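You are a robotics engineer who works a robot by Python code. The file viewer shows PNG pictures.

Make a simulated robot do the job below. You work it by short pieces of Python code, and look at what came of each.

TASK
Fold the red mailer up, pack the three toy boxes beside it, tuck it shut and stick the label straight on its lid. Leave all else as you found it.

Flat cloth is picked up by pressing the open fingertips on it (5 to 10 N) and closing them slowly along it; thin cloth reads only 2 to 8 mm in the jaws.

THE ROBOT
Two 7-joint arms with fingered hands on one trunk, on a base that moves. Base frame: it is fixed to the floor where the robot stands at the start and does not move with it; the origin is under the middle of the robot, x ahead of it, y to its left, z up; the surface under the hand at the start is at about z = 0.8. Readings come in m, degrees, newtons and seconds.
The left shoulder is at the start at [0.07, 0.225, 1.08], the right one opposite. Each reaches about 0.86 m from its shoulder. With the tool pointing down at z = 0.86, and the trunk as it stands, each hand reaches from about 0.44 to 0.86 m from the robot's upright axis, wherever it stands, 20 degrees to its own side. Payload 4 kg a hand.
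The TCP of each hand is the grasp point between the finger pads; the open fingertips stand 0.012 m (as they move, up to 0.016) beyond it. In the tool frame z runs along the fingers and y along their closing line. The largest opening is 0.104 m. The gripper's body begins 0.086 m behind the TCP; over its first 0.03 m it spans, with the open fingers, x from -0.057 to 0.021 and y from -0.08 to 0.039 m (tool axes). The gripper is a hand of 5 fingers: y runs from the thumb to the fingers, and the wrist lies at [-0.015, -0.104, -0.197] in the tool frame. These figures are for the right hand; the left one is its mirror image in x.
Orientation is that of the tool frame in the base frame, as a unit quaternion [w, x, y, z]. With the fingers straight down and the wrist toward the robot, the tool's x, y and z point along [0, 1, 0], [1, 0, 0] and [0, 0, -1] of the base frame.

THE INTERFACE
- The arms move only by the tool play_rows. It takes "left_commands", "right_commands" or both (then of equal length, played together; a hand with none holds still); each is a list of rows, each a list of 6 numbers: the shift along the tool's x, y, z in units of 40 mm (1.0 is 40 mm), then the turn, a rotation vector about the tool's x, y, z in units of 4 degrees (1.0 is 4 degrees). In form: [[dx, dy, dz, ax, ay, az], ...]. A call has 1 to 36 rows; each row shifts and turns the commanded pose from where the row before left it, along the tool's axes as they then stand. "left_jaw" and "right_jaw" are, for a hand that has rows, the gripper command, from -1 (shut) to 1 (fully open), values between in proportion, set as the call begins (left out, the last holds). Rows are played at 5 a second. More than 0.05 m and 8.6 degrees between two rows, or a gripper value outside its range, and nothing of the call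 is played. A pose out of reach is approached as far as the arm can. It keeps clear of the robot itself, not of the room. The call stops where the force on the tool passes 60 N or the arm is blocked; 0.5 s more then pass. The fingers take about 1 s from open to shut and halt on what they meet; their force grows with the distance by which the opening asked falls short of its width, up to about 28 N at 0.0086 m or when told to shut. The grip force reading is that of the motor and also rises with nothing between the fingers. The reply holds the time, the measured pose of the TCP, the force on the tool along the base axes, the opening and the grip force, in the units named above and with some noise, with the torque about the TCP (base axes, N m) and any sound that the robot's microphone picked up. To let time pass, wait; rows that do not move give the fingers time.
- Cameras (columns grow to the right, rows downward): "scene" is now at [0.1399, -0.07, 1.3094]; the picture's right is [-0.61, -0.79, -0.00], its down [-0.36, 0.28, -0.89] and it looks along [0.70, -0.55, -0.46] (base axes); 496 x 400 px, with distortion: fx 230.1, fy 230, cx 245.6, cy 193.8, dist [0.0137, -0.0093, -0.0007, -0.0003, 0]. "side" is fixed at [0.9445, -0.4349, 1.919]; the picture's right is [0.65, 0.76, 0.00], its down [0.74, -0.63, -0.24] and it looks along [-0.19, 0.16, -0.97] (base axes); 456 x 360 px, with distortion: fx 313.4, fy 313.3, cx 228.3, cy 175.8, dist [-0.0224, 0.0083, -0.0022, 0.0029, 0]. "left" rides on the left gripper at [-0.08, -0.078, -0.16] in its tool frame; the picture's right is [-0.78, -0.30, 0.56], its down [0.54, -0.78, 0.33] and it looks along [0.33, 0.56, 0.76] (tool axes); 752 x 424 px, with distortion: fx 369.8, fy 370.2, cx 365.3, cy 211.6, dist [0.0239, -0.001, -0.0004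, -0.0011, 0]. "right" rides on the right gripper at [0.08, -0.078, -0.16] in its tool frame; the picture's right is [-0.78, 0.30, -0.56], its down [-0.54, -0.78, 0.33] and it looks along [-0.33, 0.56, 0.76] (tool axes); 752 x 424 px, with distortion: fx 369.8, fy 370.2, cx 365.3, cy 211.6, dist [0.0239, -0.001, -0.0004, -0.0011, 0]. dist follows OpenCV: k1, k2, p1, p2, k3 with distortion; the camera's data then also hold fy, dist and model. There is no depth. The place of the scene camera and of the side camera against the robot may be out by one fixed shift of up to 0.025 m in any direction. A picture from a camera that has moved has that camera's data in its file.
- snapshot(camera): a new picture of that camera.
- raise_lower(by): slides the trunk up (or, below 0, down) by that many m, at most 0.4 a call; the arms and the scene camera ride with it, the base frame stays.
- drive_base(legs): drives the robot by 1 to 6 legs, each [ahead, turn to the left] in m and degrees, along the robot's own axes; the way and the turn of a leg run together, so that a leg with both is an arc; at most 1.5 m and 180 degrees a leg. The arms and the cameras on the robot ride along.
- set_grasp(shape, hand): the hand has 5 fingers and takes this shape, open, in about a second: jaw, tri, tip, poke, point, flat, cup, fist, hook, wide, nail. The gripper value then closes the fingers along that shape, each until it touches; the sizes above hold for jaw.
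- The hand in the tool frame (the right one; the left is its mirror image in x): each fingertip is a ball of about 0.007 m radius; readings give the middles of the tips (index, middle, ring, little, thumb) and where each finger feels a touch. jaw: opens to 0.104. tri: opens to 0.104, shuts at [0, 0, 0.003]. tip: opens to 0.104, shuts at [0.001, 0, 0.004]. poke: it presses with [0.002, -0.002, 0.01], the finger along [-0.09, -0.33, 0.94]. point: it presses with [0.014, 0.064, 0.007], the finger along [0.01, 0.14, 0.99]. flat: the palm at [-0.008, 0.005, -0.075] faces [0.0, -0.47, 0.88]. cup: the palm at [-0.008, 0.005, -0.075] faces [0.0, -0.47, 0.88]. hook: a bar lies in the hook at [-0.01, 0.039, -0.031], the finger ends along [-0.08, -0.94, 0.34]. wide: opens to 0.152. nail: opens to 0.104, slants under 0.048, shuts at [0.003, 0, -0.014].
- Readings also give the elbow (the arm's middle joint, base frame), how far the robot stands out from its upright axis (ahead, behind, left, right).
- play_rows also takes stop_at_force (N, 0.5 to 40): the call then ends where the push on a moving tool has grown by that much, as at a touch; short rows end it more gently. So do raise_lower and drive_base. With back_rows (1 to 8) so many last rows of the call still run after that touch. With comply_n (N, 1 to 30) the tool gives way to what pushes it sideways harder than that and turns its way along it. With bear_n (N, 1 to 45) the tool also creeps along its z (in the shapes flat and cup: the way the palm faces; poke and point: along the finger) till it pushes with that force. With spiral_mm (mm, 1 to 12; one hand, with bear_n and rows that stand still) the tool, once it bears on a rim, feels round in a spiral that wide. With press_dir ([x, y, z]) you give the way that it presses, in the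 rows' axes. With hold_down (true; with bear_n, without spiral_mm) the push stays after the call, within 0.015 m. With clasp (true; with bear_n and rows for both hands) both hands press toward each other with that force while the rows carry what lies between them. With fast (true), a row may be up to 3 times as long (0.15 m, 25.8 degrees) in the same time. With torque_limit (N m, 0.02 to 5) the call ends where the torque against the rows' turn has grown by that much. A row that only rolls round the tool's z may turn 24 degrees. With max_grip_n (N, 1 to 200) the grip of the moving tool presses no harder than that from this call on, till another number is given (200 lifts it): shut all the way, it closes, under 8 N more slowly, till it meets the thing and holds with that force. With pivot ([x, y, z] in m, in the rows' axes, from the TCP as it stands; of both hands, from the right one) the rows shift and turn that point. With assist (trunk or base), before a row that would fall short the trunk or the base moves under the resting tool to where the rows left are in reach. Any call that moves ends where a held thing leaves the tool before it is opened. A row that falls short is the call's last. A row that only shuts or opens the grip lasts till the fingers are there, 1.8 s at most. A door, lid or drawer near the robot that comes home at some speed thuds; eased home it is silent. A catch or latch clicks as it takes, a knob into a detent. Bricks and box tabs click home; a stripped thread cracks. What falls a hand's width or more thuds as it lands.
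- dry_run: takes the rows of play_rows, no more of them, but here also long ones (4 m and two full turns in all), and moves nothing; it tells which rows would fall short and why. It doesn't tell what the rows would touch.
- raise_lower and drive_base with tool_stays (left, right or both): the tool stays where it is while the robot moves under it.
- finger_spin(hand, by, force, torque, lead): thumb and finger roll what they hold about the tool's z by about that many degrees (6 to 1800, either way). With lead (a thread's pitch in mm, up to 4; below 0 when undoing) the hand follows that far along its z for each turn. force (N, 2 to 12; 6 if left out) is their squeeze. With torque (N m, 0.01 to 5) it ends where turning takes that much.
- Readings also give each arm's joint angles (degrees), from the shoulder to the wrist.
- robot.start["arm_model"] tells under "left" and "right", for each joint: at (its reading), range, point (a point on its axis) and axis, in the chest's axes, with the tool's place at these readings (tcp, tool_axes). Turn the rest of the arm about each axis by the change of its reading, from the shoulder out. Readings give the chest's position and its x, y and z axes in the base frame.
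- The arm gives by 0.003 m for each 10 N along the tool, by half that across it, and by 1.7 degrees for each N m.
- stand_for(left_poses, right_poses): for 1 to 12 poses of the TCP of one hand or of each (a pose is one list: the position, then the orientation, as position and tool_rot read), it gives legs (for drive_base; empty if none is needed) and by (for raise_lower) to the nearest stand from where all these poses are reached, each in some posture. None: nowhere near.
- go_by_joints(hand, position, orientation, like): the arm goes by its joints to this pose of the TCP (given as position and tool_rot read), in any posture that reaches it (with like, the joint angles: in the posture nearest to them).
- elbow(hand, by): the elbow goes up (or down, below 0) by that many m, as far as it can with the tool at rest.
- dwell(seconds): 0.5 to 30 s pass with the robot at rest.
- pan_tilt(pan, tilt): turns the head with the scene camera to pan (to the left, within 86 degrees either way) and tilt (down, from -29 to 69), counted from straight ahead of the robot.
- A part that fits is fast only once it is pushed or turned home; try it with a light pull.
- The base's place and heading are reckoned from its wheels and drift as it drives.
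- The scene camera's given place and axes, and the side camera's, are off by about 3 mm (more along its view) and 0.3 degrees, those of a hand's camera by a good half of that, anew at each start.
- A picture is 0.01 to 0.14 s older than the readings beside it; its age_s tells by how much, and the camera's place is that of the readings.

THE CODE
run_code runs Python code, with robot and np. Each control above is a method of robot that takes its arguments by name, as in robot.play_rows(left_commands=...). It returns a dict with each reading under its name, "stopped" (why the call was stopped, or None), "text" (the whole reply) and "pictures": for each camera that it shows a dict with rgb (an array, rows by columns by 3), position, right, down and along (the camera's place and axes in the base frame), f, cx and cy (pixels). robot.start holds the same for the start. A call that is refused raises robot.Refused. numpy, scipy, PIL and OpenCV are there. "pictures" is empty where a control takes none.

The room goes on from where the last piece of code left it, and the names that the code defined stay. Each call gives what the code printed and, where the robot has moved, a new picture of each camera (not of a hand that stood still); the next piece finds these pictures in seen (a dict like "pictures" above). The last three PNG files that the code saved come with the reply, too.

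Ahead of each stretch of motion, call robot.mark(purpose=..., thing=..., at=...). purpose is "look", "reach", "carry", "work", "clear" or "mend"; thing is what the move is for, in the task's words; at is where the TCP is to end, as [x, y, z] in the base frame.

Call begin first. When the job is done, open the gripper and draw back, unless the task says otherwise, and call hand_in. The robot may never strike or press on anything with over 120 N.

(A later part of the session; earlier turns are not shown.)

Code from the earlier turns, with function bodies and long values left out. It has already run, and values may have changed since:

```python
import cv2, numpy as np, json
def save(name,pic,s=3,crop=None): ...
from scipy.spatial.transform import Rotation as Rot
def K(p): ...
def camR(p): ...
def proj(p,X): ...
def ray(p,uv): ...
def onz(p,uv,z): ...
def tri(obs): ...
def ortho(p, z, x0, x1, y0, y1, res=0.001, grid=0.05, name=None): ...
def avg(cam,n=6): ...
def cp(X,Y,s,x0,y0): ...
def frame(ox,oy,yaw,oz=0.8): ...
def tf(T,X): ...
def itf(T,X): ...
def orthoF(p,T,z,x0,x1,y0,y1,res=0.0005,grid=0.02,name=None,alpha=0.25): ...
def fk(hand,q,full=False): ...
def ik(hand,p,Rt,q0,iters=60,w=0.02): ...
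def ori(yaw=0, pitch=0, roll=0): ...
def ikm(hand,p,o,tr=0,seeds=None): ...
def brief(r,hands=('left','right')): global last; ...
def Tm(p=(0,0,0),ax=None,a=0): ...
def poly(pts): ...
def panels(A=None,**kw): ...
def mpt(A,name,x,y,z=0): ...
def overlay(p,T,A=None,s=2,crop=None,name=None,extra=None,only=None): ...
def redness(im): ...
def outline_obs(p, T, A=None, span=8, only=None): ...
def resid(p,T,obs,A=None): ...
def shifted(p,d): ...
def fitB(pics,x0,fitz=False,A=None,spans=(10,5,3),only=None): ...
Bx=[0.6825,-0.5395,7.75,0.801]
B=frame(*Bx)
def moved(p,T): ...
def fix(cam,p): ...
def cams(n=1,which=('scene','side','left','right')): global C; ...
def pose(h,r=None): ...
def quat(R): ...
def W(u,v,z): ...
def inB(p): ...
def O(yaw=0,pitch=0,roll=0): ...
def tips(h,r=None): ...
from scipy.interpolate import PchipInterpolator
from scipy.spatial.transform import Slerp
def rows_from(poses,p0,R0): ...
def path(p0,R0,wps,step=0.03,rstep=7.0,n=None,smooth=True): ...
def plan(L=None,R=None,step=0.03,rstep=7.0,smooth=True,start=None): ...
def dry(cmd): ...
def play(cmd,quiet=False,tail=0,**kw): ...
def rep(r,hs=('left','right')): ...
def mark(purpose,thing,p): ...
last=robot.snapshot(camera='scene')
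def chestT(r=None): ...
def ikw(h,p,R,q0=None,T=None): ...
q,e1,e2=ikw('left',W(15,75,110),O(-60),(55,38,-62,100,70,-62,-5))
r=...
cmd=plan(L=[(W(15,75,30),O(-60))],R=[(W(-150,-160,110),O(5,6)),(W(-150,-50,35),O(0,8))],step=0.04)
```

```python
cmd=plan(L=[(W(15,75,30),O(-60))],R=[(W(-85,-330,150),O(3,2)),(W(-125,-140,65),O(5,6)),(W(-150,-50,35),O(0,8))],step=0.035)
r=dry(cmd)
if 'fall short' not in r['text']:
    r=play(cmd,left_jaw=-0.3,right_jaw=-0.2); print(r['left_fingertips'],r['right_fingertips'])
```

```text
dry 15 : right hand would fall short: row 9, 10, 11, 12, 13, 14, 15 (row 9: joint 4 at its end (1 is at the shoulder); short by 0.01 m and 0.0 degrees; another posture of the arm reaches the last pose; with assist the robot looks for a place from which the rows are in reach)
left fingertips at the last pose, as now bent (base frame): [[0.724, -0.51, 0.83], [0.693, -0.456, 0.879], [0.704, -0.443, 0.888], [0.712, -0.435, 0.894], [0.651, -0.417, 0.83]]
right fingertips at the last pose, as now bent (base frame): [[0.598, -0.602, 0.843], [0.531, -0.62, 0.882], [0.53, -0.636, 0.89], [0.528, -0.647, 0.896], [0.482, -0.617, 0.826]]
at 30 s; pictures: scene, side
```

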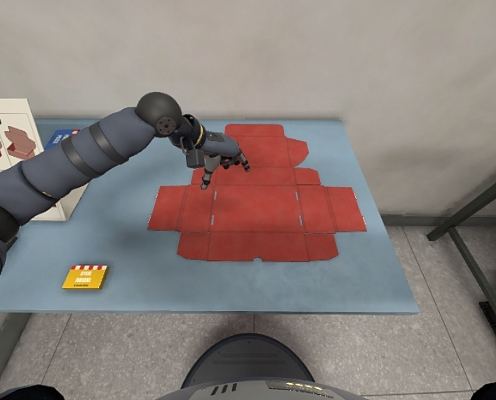

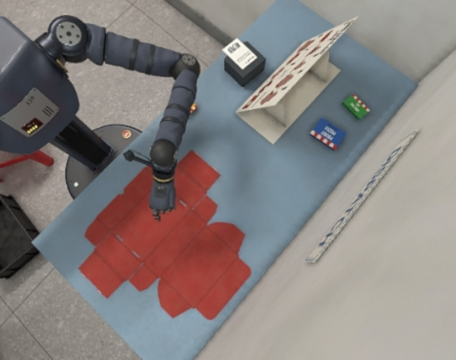

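```python
def track(h,poses,q0=None,T=None,show=True):
    q=q0 if q0 is not None else last[h+'_joint angles']
    for p,R in poses:
        q,e1,e2=ikw(h,p,R,q,T)
        if show: print(inB(p).round(),q.round().astype(int),round(e1*1000,1),round(e2,1),'elb',inB(tf(chestT() if T is None else T,fk(h,q,True)[2][3])).round())
    return q
ps=path(*pose('right'),[(W(-85,-330,150),O(3,2)),(W(-125,-140,65),O(5,6)),(W(-150,-50,35),O(0,8))],0.035)
track('right',ps[5:])
for yaw in (0,25):
    print(yaw)
    track('right',[(W(u,-40,z),O(yaw,8)) for u,z in[(-150,35),(-140,0),(-115,30),(-95,55),(-60,65),(-20,55)]],(20,30,-60,128,0,-88,55))
```

```text
[ -84. -324.  146.] [ 18  99 -26 137  57 -51  56] 0.0 0.0 elb [-425. -544.  404.]
[ -85. -296.  130.] [ 16  89 -24 140  50 -61  57] 0.0 0.0 elb [-407. -546.  347.]
[ -89. -267.  116.] [ 19  79 -28 142  43 -70  59] 2.4 0.3 elb [-389. -538.  296.]
[ -97. -236.  102.] [ 23  72 -36 142  36 -76  61] 19.7 2.8 elb [-370. -526.  261.]
[-106. -205.   90.] [ 28  66 -45 142  28 -81  65] 33.1 4.8 elb [-349. -512.  234.]
[-116. -174.   78.] [ 31  60 -54 142  21 -87  69] 39.6 5.9 elb [-326. -493.  210.]
[-124. -143.   66.] [ 34  53 -63 142  14 -92  72] 37.1 5.6 elb [-303. -468.  187.]
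[-132. -112.   55.] [ 35  45 -68 142   7 -99  74] 25.7 4.0 elb [-284. -434.  158.]
[-141.  -81.   45.] [  30   35  -70  142   -2 -105   72] 8.9 1.5 elb [-284. -391.  119.]
[-150.  -50.   35.] [  17   24  -64  140  -16 -107   61] 0.0 0.0 elb [-331. -332.   64.]
0
[-150.  -40.   35.] [   3   13  -53  139  -26 -102   45] 0.0 0.0 elb [-400. -277.   34.]
[-140.  -40.    0.] [ -5  10 -46 134 -29 -90  40] 0.0 0.0 elb [-448. -261.   30.]
[-115.  -40.   30.] [ -3   3 -41 134 -27 -93  31] 0.0 0.0 elb [-433. -221.   27.]
[-95. -40.  55.] [  2  -1 -37 134 -26 -97  26] 0.0 0.0 elb [-407. -198.   28.]
[-60. -40.  65.] [  9  -1 -35 129 -21 -98  26] 0.0 0.0 elb [-367. -198.   34.]
[-20. -40.  55.] [ 15   2 -34 122 -15 -95  31] 0.0 0.0 elb [-332. -217.   42.]
25
[-150.  -40.   35.] [ 21  35 -61 142   3 -86  49] 1.0 0.1 elb [-320. -392.  100.]
[-140.  -40.    0.] [ 18  36 -62 137   1 -79  49] 0.0 0.0 elb [-335. -397.   98.]
[-115.  -40.   30.] [ 25  35 -60 137   8 -82  48] 0.0 0.0 elb [-304. -392.  108.]
[-95. -40.  55.] [ 33  36 -60 136  15 -84  49] 0.0 0.0 elb [-272. -393.  128.]
[-60. -40.  65.] [ 40  36 -61 131  21 -81  50] 0.0 0.0 elb [-246. -396.  152.]
[-20. -40.  55.] [ 44  36 -63 123  24 -75  49] 0.0 0.0 elb [-232. -394.  164.]
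at 30 s; pictures: none, as the robot has not moved
```

```python
T=chestT(); T[2,3]+=0.08
q=track('right',[(W(u,-45,z),O(15,8)) for u,z in[(-150,35),(-140,0),(-115,30),(-95,55),(-60,65),(-20,55)]],(20,40,-60,125,10,-75,50),T)
track('right',path(*pose('right'),[(W(-95,-330,120),O(6,2)),(W(-130,-140,55),O(12,6)),(W(-150,-45,35),O(15,8))],0.05),None,T);
```

```text
[-150.  -45.   35.] [  9  33 -62 132 -13 -79  56] 0.0 0.0 elb [-376. -380.  155.]
[-140.  -45.    0.] [  6  32 -60 125 -15 -71  55] 0.0 0.0 elb [-390. -375.  150.]
[-115.  -45.   30.] [  9  30 -56 127  -9 -75  50] 0.0 0.0 elb [-372. -367.  149.]
[-95. -45.  55.] [ 13  28 -53 128  -5 -79  47] 0.0 0.0 elb [-354. -359.  149.]
[-60. -45.  65.] [ 18  27 -51 124   1 -78  45] 0.0 0.0 elb [-328. -352.  155.]
[-20. -45.  55.] [ 22  26 -51 116   4 -74  44] 0.0 0.0 elb [-306. -347.  161.]
[-115. -443.  237.] [ 40 116 -56 127  84 -33  24] 0.0 0.0 elb [-504. -521.  546.]
[-108. -414.  197.] [ 38 110 -58 129  66 -32  38] 0.0 0.0 elb [-480. -533.  520.]
[-103. -383.  162.] [ 37 103 -61 131  51 -35  50] 0.0 0.0 elb [-456. -542.  489.]
[ -98. -350.  133.] [ 35  96 -63 132  39 -39  59] 0.0 0.0 elb [-431. -547.  456.]
[ -94. -314.  111.] [ 33  89 -63 133  30 -45  64] 0.0 0.0 elb [-407. -546.  420.]
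[ -98. -272.   93.] [ 29  81 -62 135  22 -51  67] 0.0 0.0 elb [-388. -539.  382.]
[-108. -227.   78.] [ 26  73 -62 137  14 -59  69] 0.0 0.0 elb [-371. -526.  338.]
[-120. -181.   66.] [ 22  63 -63 138   7 -66  69] 0.0 0.0 elb [-358. -502.  288.]
[-131. -135.   54.] [ 19  53 -64 137   0 -73  66] 0.0 0.0 elb [-352. -470.  240.]
[-140.  -90.   44.] [ 16  44 -65 135  -6 -77  63] 0.0 0.0 elb [-353. -430.  198.]
[-150.  -45.   35.] [ 12  34 -65 132 -13 -79  58] 0.0 0.0 elb [-365. -385.  161.]
at 30 s; pictures: none, as the robot has not moved
```

```python
mark('reach','red mailer front wall',W(-150,-45,35))
r=robot.raise_lower(by=0.08,tool_stays='both'); rep(r)
cmd=plan(L=[(W(15,75,30),O(-60))],R=[(W(-95,-330,120),O(6,2)),(W(-130,-140,55),O(12,6)),(W(-150,-45,35),O(15,8))],step=0.035)
r=dry(cmd)
if 'fall short' not in r['text']:
    r=play(cmd,left_jaw=-0.3,right_jaw=-0.2); print(r['left_fingertips'],r['right_fingertips'])
```

```text
t 32.9 stopped: None base [0.1768, -0.6, 8.2] chest z 1.2366
  left tcp [ 15.1  75.4 109.6] F [-0.6  0.4 -0.2] w 0.0976 g 0.0 idx [ 43.4  24.7 107.4] thumb [-14.5 127.2 107.8] q [ 55  37 -66 101  66 -59  -5] elb [-211.  419.  282.]
  right tcp [-125.2 -468.9  280.5] F [ 0.1 -0.4 -0.3] w 0.0978 g 0.1 idx [ -66.5 -467.9  279.1] thumb [-185.3 -469.4  279.1] q [ 41 122 -52 123 100 -36  12] elb [-526. -506.  565.]
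dry 15 : every row is in reach
left fingertips at the last pose, as now bent (base frame): [[0.723, -0.509, 0.83], [0.692, -0.455, 0.878], [0.703, -0.442, 0.887], [0.711, -0.434, 0.893], [0.65, -0.416, 0.829]]
right fingertips at the last pose, as now bent (base frame): [[0.595, -0.581, 0.843], [0.535, -0.616, 0.883], [0.538, -0.632, 0.891], [0.539, -0.643, 0.896], [0.487, -0.626, 0.827]]
t 37.1 stopped: None base [0.1768, -0.6, 8.2] chest z 1.2374
  > left joints allow a turn about the tool's z of: [160.0, -120.0]
  > right joints allow a turn about the tool's z of: [80.0, -310.0]
  left tcp [15.9 75.1 31.2] F [ 0.1 -0.9 -1. ] w 0.0362 g 0.1 idx [26.8 52.1 44.9] thumb [ 1.6 98.  45.9] q [ 48  35 -68  94  62 -51  -9] elb [-229.  409.  254.]
  right tcp [-148.9  -43.1   36.3] F [-0.1 -0.2  0.3] w 0.0418 g 0.1 idx [-124.2  -35.4   52.8] thumb [-179.5  -50.3   45.9] q [ 24  37 -77 132 -11 -82  69] elb [-315. -396.  185.]
[[-0.0023, 0.0254, -0.0138], [0.0093, -0.0041, -0.0472], [0.0251, -0.0067, -0.0551], [0.0362, -0.0078, -0.0625], [-0.0008, -0.027, -0.0146]] [[0.0012, 0.0279, -0.0127], [-0.0091, -0.0045, -0.0467], [-0.0252, -0.0077, -0.0551], [-0.0357, -0.0079, -0.0609], [0.0007, -0.0298, -0.014]]
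at 37 s; pictures: scene, right, left, side
```

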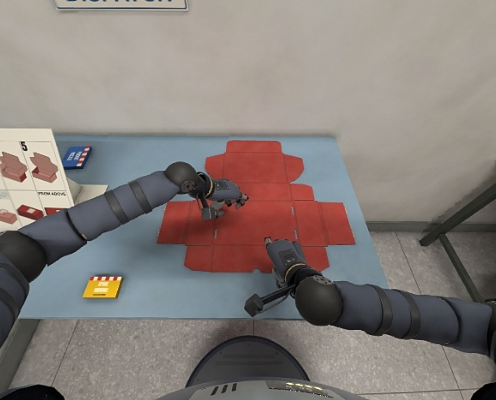

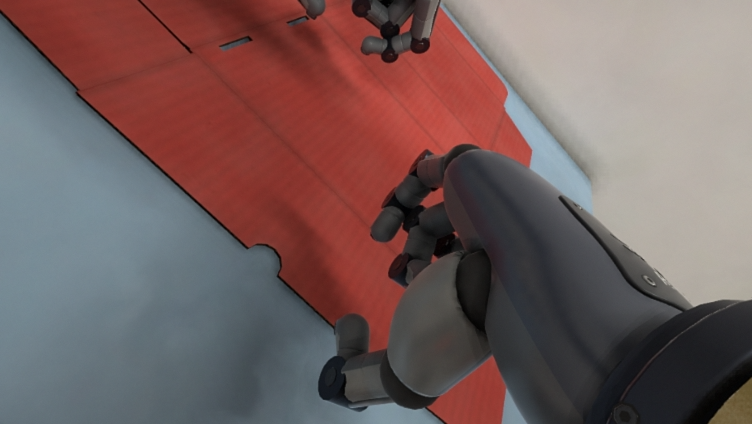

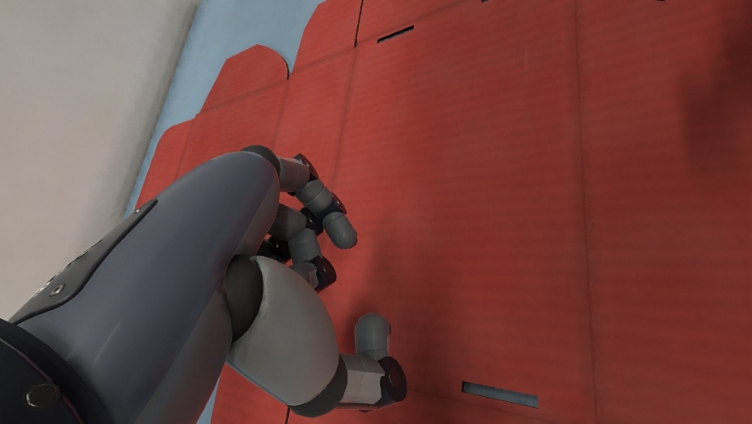

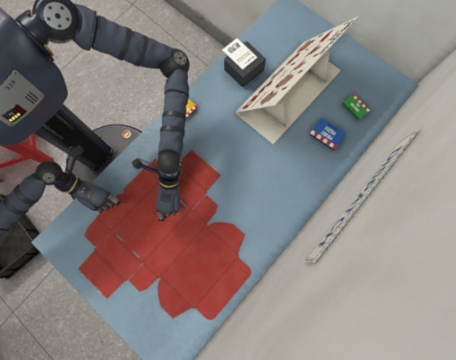

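```python
cams(4,('left','right'))
def gam(im,g=0.6): return (255*(np.asarray(im)/255.)**g).astype(np.uint8)
pr=dict(C['right']);pr['rgb']=gam(pr['rgb']);pl=dict(C['left']);pl['rgb']=gam(pl['rgb'])
overlay(pr,B,s=5,crop=(280,130,500,424),name='a.png',extra=tips('right'))
overlay(pl,None,s=5,crop=(260,130,460,424),name='b.png',extra=tips('left'))
overlay(pr,None,s=8,crop=(280,0,460,90),name='c.png',extra=tips('left'))
print(fitB([C['right']],Bx,True,spans=(8,5,4)),fitB([C['left']],Bx,False,spans=(8,5,4)))
```

```text
(array([ 0.68348863, -0.54194473,  7.87730697,  0.79933744]), [43], np.float64(0.18266524344959612)) (array([ 0.69736863, -0.53413145,  5.77219701,  0.801     ]), [31], np.float64(0.5704941816029919))
at 37 s; pictures: a.png, b.png, c.png
```

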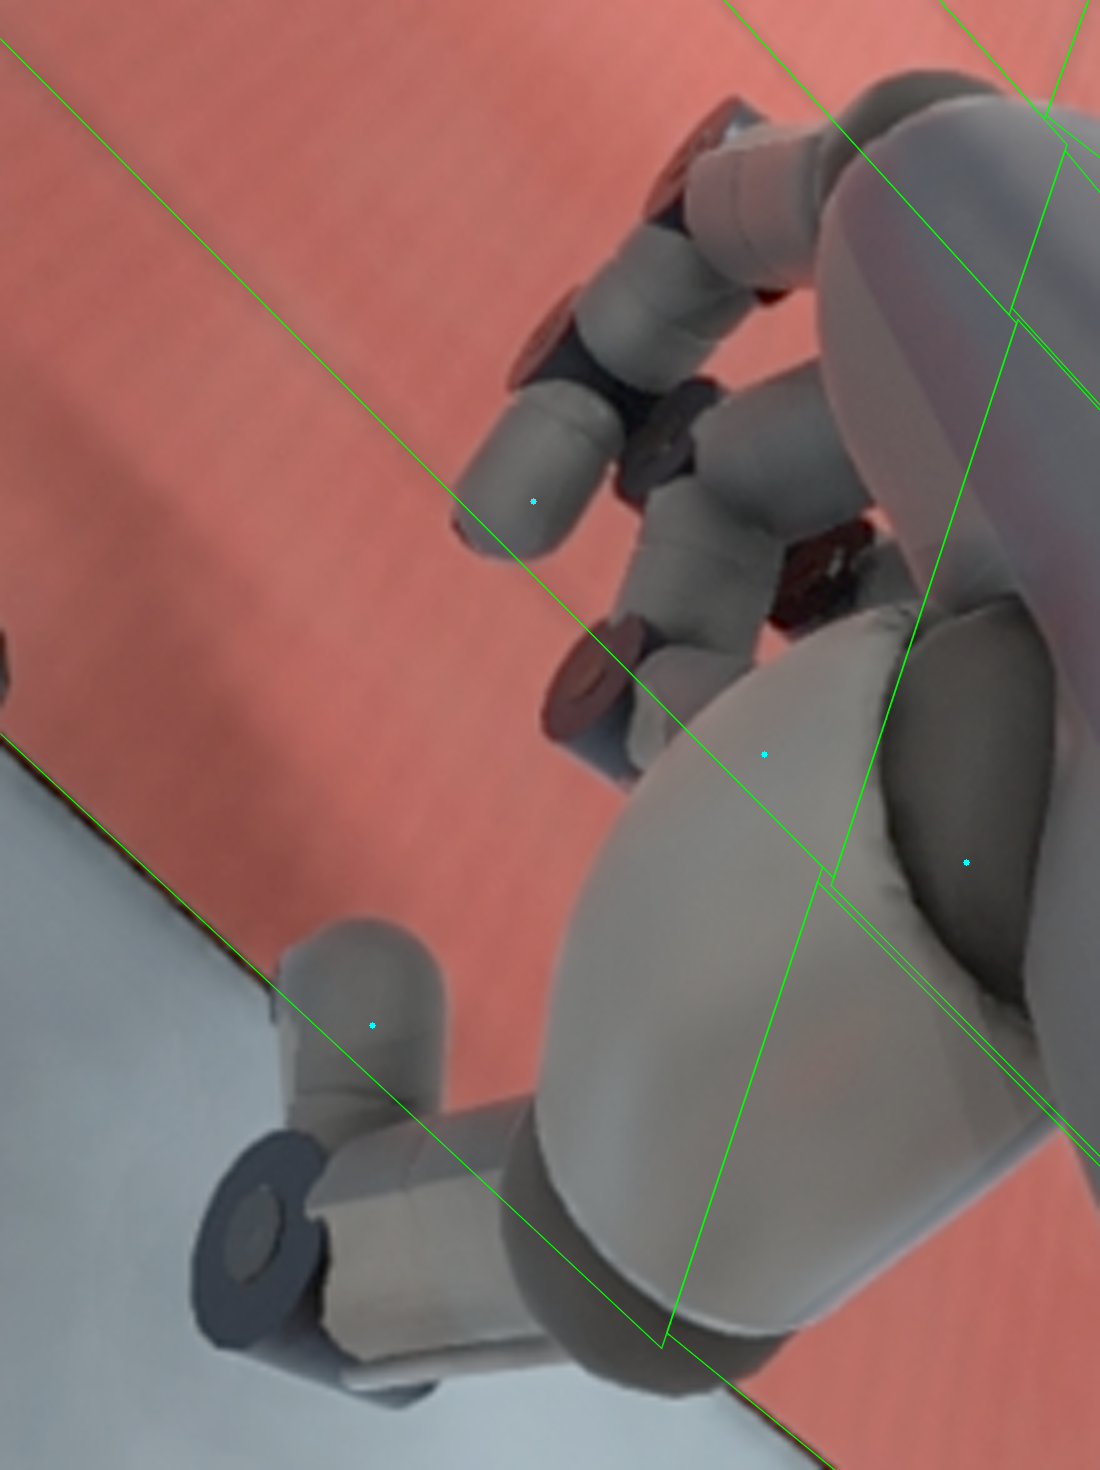

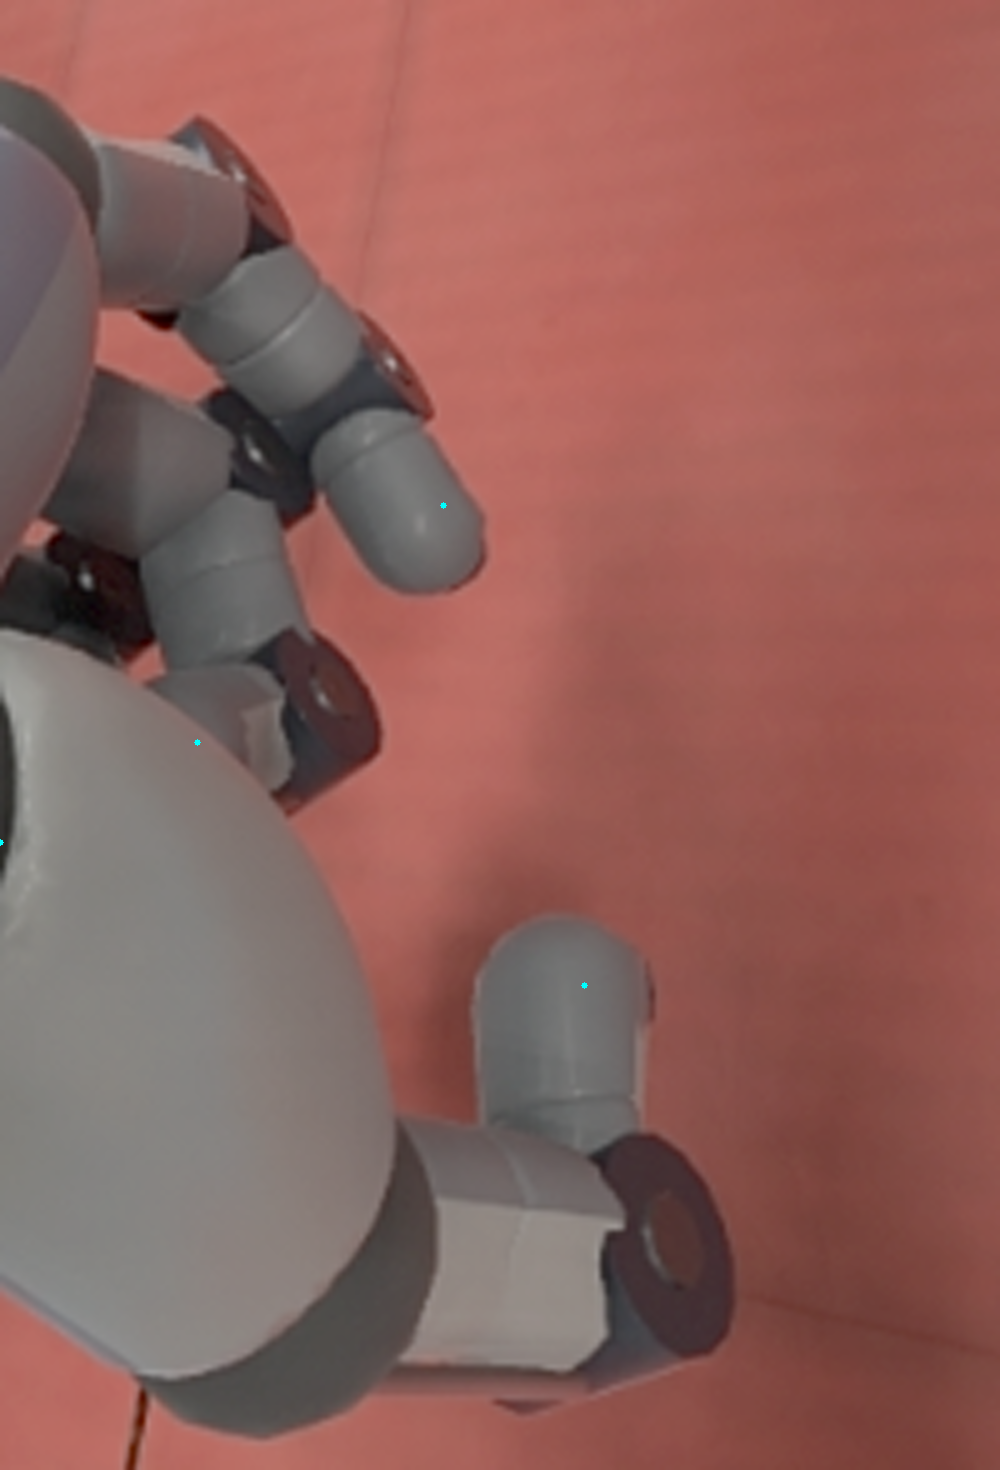

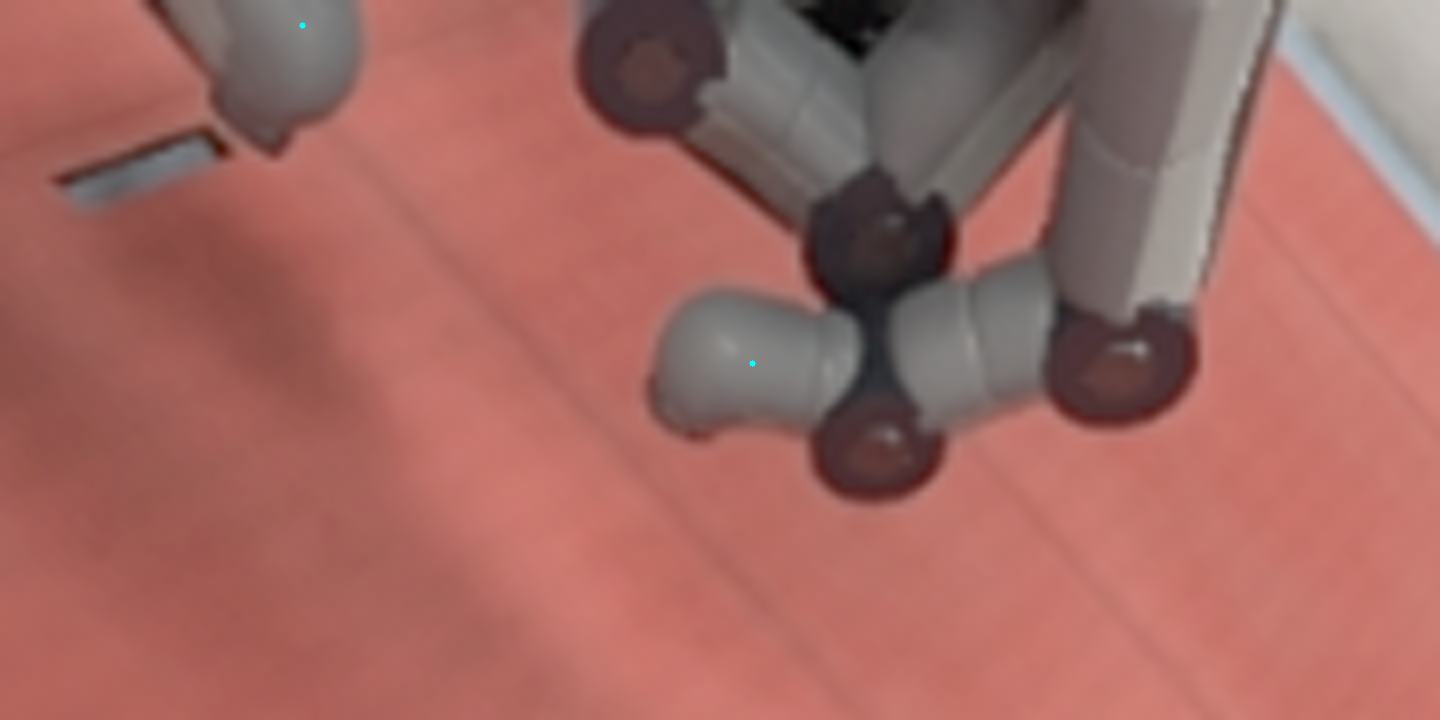

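```python
def profile(h,pic,name=None,res=0.00015):
    p,R=pose(h); T=np.eye(4); T[:3,0]=-R[:,2]; T[:3,1]=-R[:,1]; T[:3,2]=np.cross(T[:3,0],T[:3,1]); T[:3,3]=p
    q=dict(pic);q['rgb']=gam(q['rgb'])
    return orthoF(q,T,0,-0.02,0.11,-0.08,0.08,res,0.01,name)
profile('right',C['right'],'a.png'); profile('left',C['left'],'b.png');
```

```text
at 37 s; pictures: a.png, b.png
```

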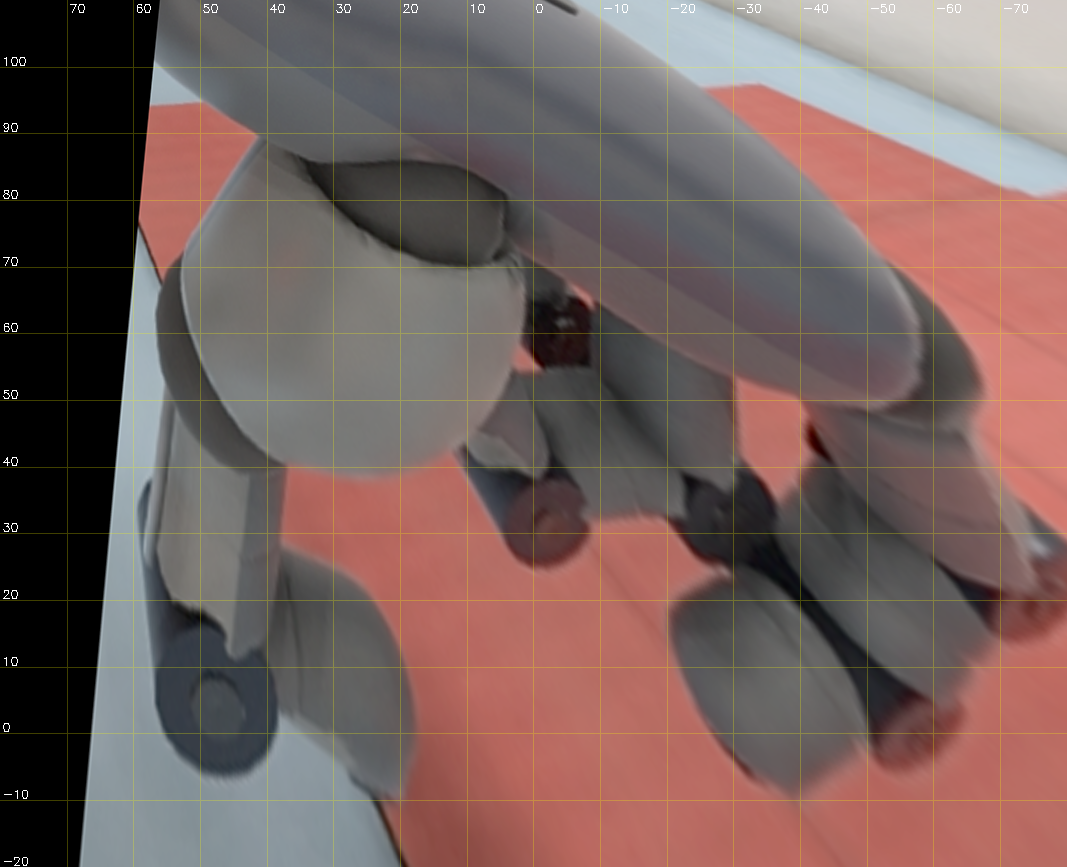

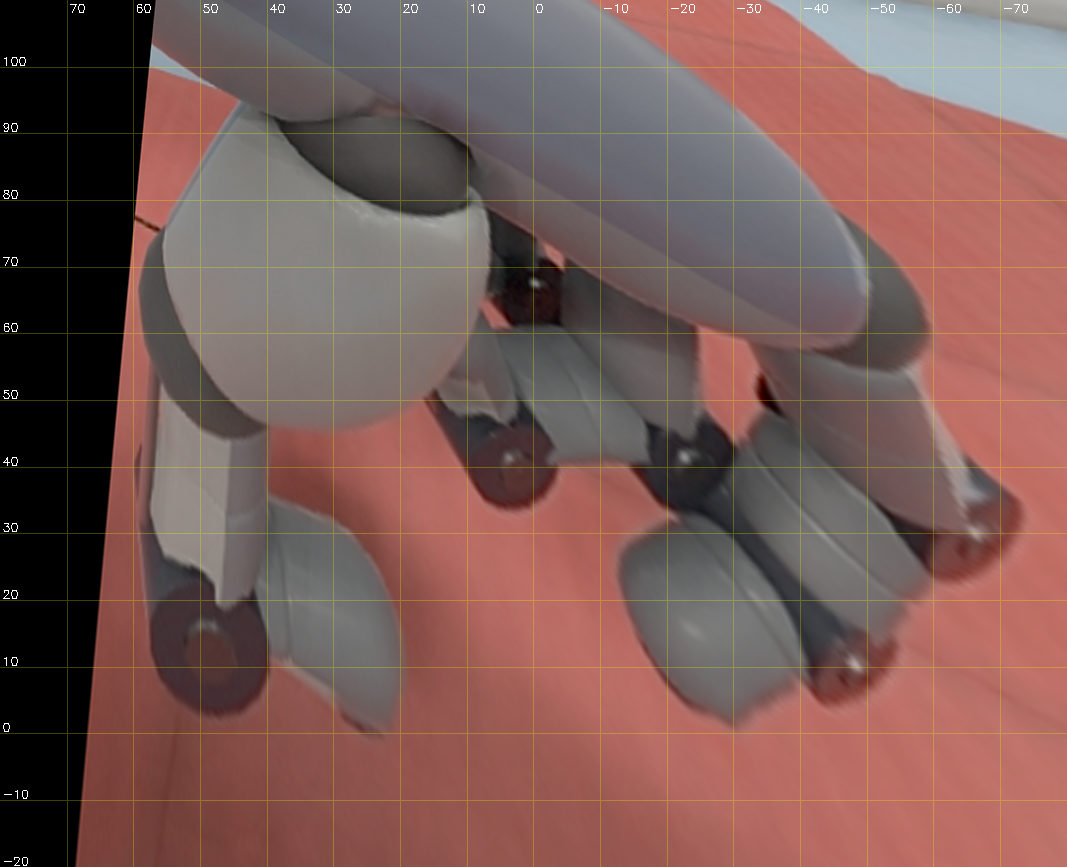

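```python
mark('work','red mailer front wall',W(-143,-45,0))
r=play(plan(L=[(W(16,75,3),O(-60))],R=[(W(-144,-45,7),O(8,7))],step=0.015))
def down(h,mm,n):
    p,R=pose(h); return {h+'_commands':rows_from([(p-[0,0,mm/1000*(i+1)/n],R) for i in range(n)],p,R)}
r=play({'left_commands':[[0]*6]*6},bear_n=6,hold_down=True); print(r['left_fingertips'])
r=play(down('right',14,7),stop_at_force=2.0); print(r['right_fingertips'])
```

```text
t 37.9 stopped: None base [0.1768, -0.6, 8.2] chest z 1.238
  > left joints allow a turn about the tool's z of: [150.0, -130.0]
  > right joints allow a turn about the tool's z of: [70.0, -90.0]
  left tcp [14.1 73.7  3.1] F [-1.4  0.7 -0.1] w 0.0362 g 0.2 idx [24.6 50.6 17.1] thumb [-0.1 96.8 17.5] q [ 46  34 -69  90  62 -48 -12] elb [-231.  404.  241.]
  right tcp [-144.4  -45.7    5.8] F [-0.6  0.2  0.1] w 0.0418 g 0.0 idx [-118.6  -41.    21.8] thumb [-175.4  -49.5   16.1] q [ 22  34 -77 126 -14 -83  74] elb [-323. -383.  174.]
t 39.2 stopped: None base [0.1768, -0.6, 8.3] chest z 1.2385
  > left_mean force: [-0.03, 0.04, 2.09]
  > left_still pressing with: 6
  > left_touch: [[-0.0045, 0.0206, -0.0071], -, -, -, [0.0007, -0.0286, -0.0065]]
  > right_mean force: [0.2, -0.11, 0.19]
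  > left joints allow a turn about the tool's z of: [150.0, -140.0]
  left tcp [15.5 73.6 -5.2] F [-0.9  0.   5.3] w 0.0367 g 0.0 idx [26.  50.5  8.9] thumb [ 1.3 96.7  9.1] q [ 45  33 -69  89  62 -46 -13] elb [-231.  401.  238.]
[[-0.0023, 0.0254, -0.0138], [0.0093, -0.0041, -0.0472], [0.0251, -0.0067, -0.0551], [0.0362, -0.0078, -0.0625], [-0.0008, -0.027, -0.0146]]
t 41.3 stopped: stopped in row 7 (right hand): the force on the tool changed by as much as was asked; the commanded pose now lies on the row's line, as far along as the tool got base [0.1768, -0.6, 8.2] chest z 1.2385
  > left_still pressing with: 6
  > left_touch: [[-0.0051, 0.021, -0.0065], -, -, -, [-0.0006, -0.0262, -0.0075]]
  > right_touch: [-, -, -, -, [-0.0028, -0.0311, -0.0069]]
  > right joints allow a turn about the tool's z of: [80.0, -90.0]
  > stopped in row 7 (right hand): the force on the tool changed by as much as was asked; the commanded pose now lies on the row's line, as far along as the tool got
  right tcp [-144.8  -45.4   -4.4] F [-0.4 -1.2  0.7] w 0.0408 g 0.1 idx [-119.1  -40.5   11.6] thumb [-175.9  -49.2    5.9] q [ 21  34 -77 124 -14 -81  74] elb [-323. -382.  174.]
[[0.0012, 0.0279, -0.0127], [-0.0091, -0.0045, -0.0467], [-0.0252, -0.0077, -0.0551], [-0.0357, -0.0079, -0.0609], [0.0007, -0.0298, -0.014]]
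at 41 s; pictures: scene, right, left, side
```

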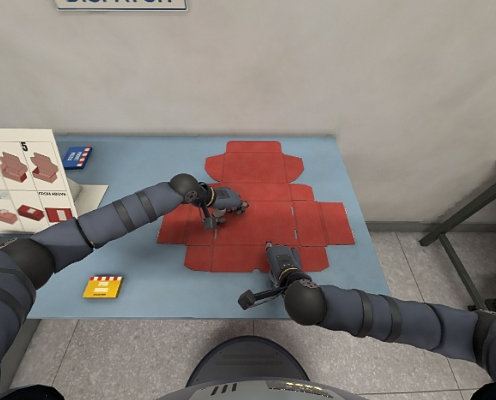

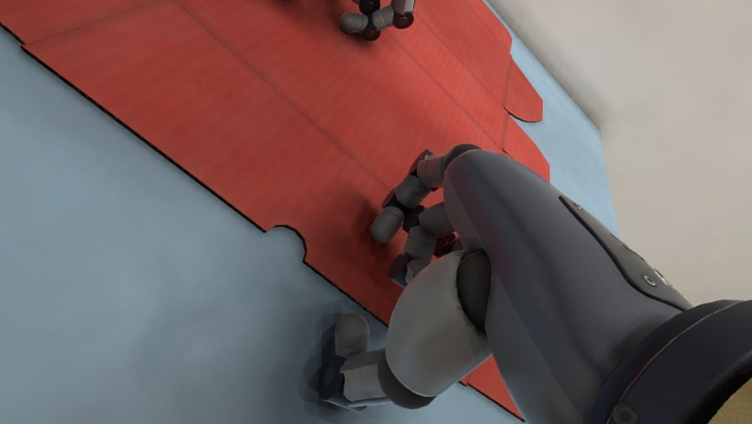

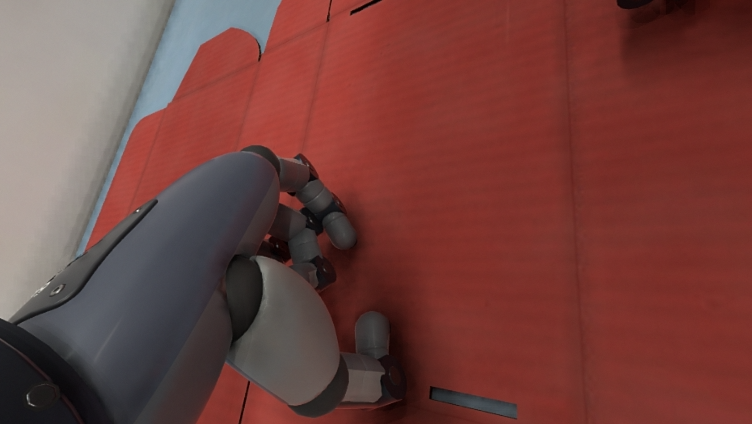

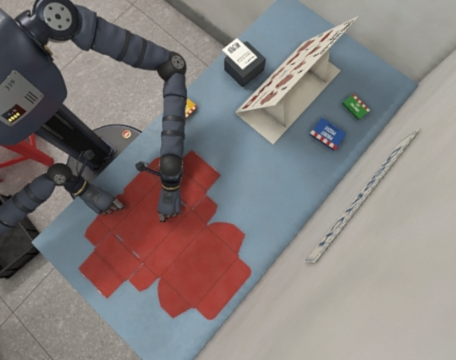

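```python
def shift(h,d,n,dR=None):
    p,R=pose(h); d=B[:3,:3]@np.array(d,float)/1000
    return {h+'_commands':rows_from([(p+d*(i+1)/n,R) for i in range(n)],p,R)}
def pdir(h,d=(0,0,-1)):
    p,R=pose(h); return (R.T@B[:3,:3]@np.array(d,float)).tolist()
r=play(shift('right',(19,0,0),8),bear_n=2.5,press_dir=pdir('right'),tail=2); print(r['right_fingertips'])
cams(2,('right','left'))
pr=dict(C['right']);pr['rgb']=gam(pr['rgb'])
overlay(pr,B,s=4,crop=(200,150,500,424),name='a.png',extra=tips('right'));
```

```text
t 43.8 stopped: None base [0.1768, -0.6, 8.2] chest z 1.2384
  > left_mean force: [0.34, 0.84, 4.48]
  > left_still pressing with: 6
  > left_touch: [[-0.0059, 0.0168, -0.0089], -, -, -, [0.002, -0.0233, -0.0095]]
  > right_mean force: [-2.53, -1.17, 1.85]
  > right_touch: [-, -, -, -, [-0.0021, -0.0245, -0.0067]]
  > right joints allow a turn about the tool's z of: [80.0, -90.0]
  right tcp [-124.4  -44.7   -3.8] F [-1.2 -0.9 -0.1] w 0.0411 g 0.1 idx [-98.6 -39.9  12.2] thumb [-153.7  -47.8    7.7] q [ 23  34 -76 122 -12 -80  73] elb [-319. -381.  173.]
[[0.0012, 0.0279, -0.0127], [-0.0091, -0.0045, -0.0467], [-0.0252, -0.0077, -0.0551], [-0.0357, -0.0079, -0.0609], [0.0012, -0.0279, -0.015]]
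at 44 s; pictures: scene, right, side, a.png
```

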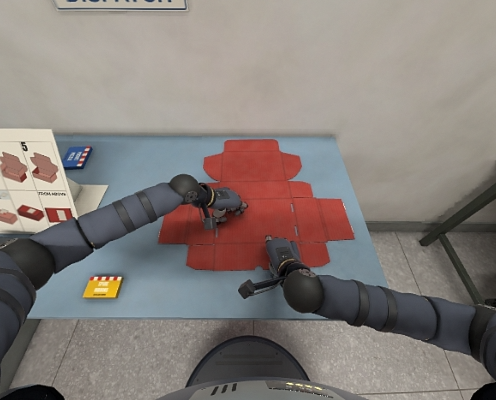

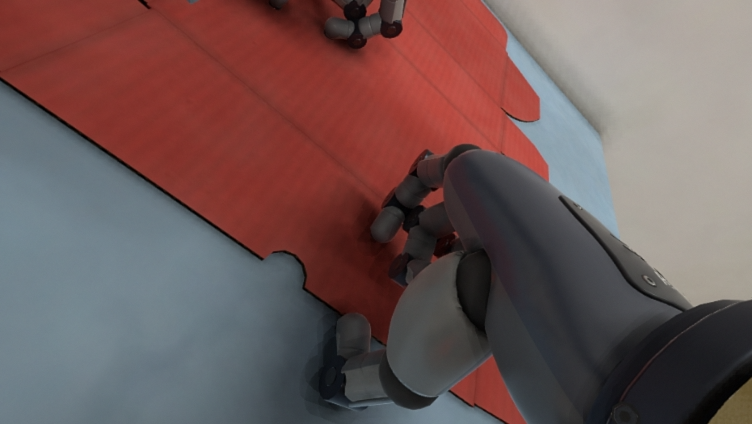

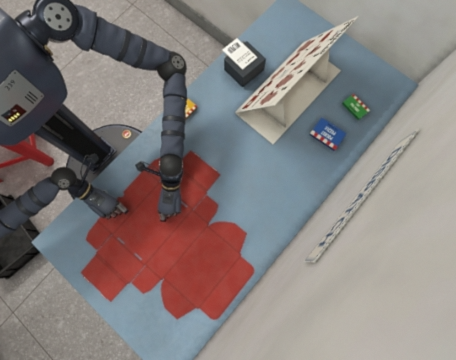

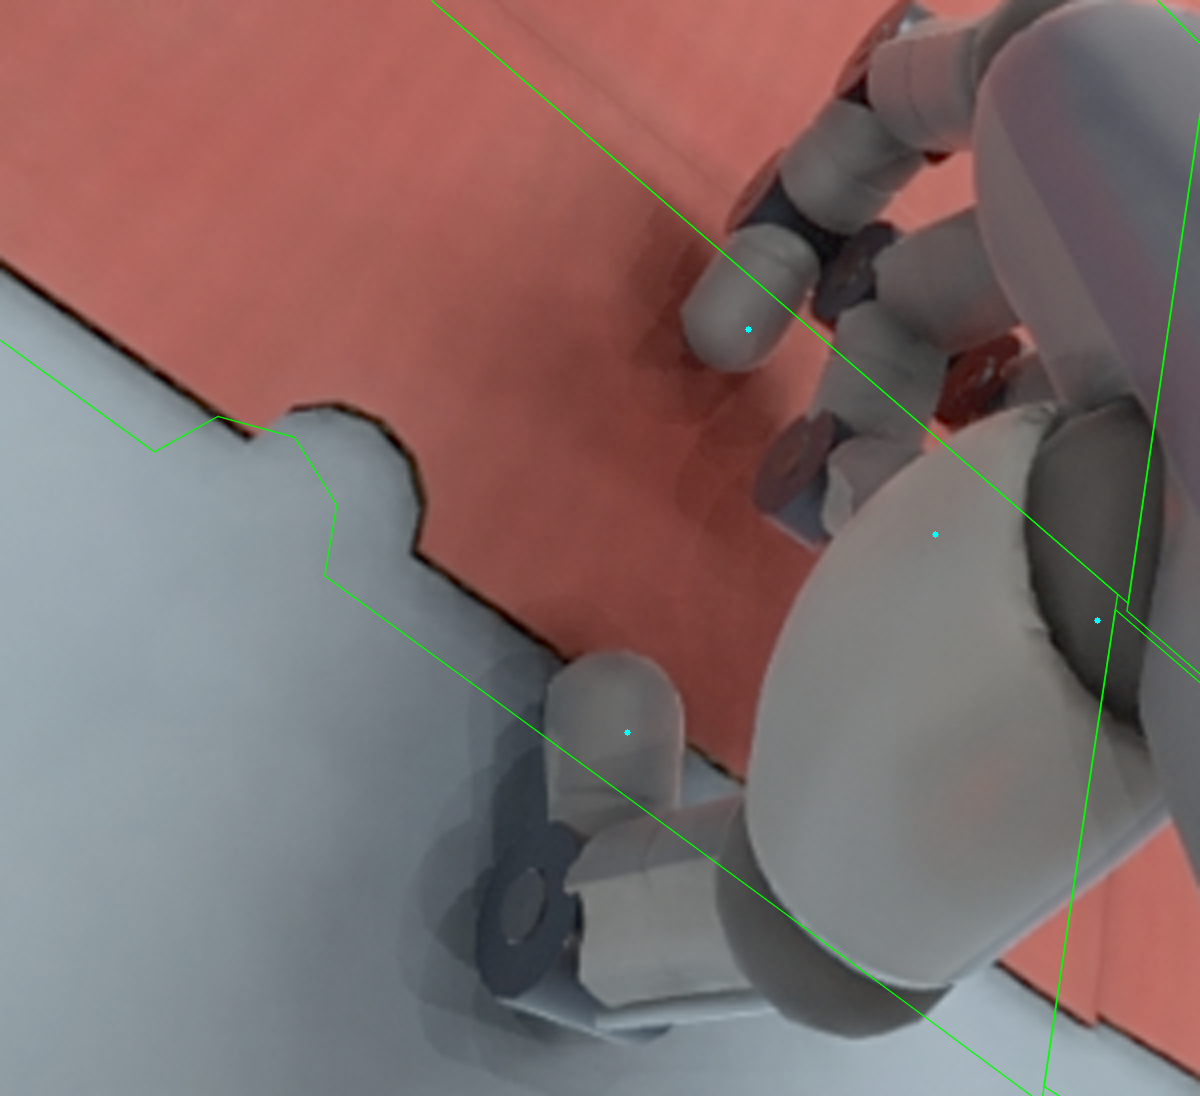

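```python
cams(4)
for nm,pp in(('scene',[C['scene']]),('side',[C['side']]),('both',[C['scene'],C['side']])):
    print(nm,fitB(pp,[0.688,-0.540,10.5,0.801],False,spans=(6,4,3)))
x,_,_=fitB([C['scene'],C['side']],[0.688,-0.540,10.5,0.801],False,spans=(6,4,3))
print('R',fitB([C['right']],x,False,spans=(14,8,5)))
Bx=list(x);B=frame(*Bx)
print([inB(t) for t in tips('right')][4],[inB(t) for t in tips('left')])
pr=dict(C['right']);pr['rgb']=gam(pr['rgb'])
overlay(pr,B,s=2,name='a.png',extra=tips('right'));
overlay(pr,None,s=12,crop=(290,280,410,400),name='b.png');
overlay(C['scene'],B,s=5,crop=(140,120,380,300),name='c.png');
```

```text
scene (array([ 0.69041827, -0.53960141,  9.80936924,  0.801     ]), [134], np.float64(0.25083716045724624))
side (array([ 0.6899192 , -0.54008452,  9.58440012,  0.801     ]), [159], np.float64(0.1933895213717869))
both (array([ 0.69016419, -0.53989437,  9.68109121,  0.801     ]), [135, 159], np.float64(0.2562722925510608))
R (array([ 0.69118146, -0.54088319,  9.67533379,  0.801     ]), [42], np.float64(0.5335466711868024))
[-162.7  -41.     7.7] [array([16.2, 57.4,  8.9]), array([14.8, 83.8, 45.1]), array([27.6, 95.1, 53.3]), array([ 37.1, 100.7,  59.5]), array([-2.3, 94.8,  9.9])]
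at 44 s; pictures: a.png, b.png, c.png
```

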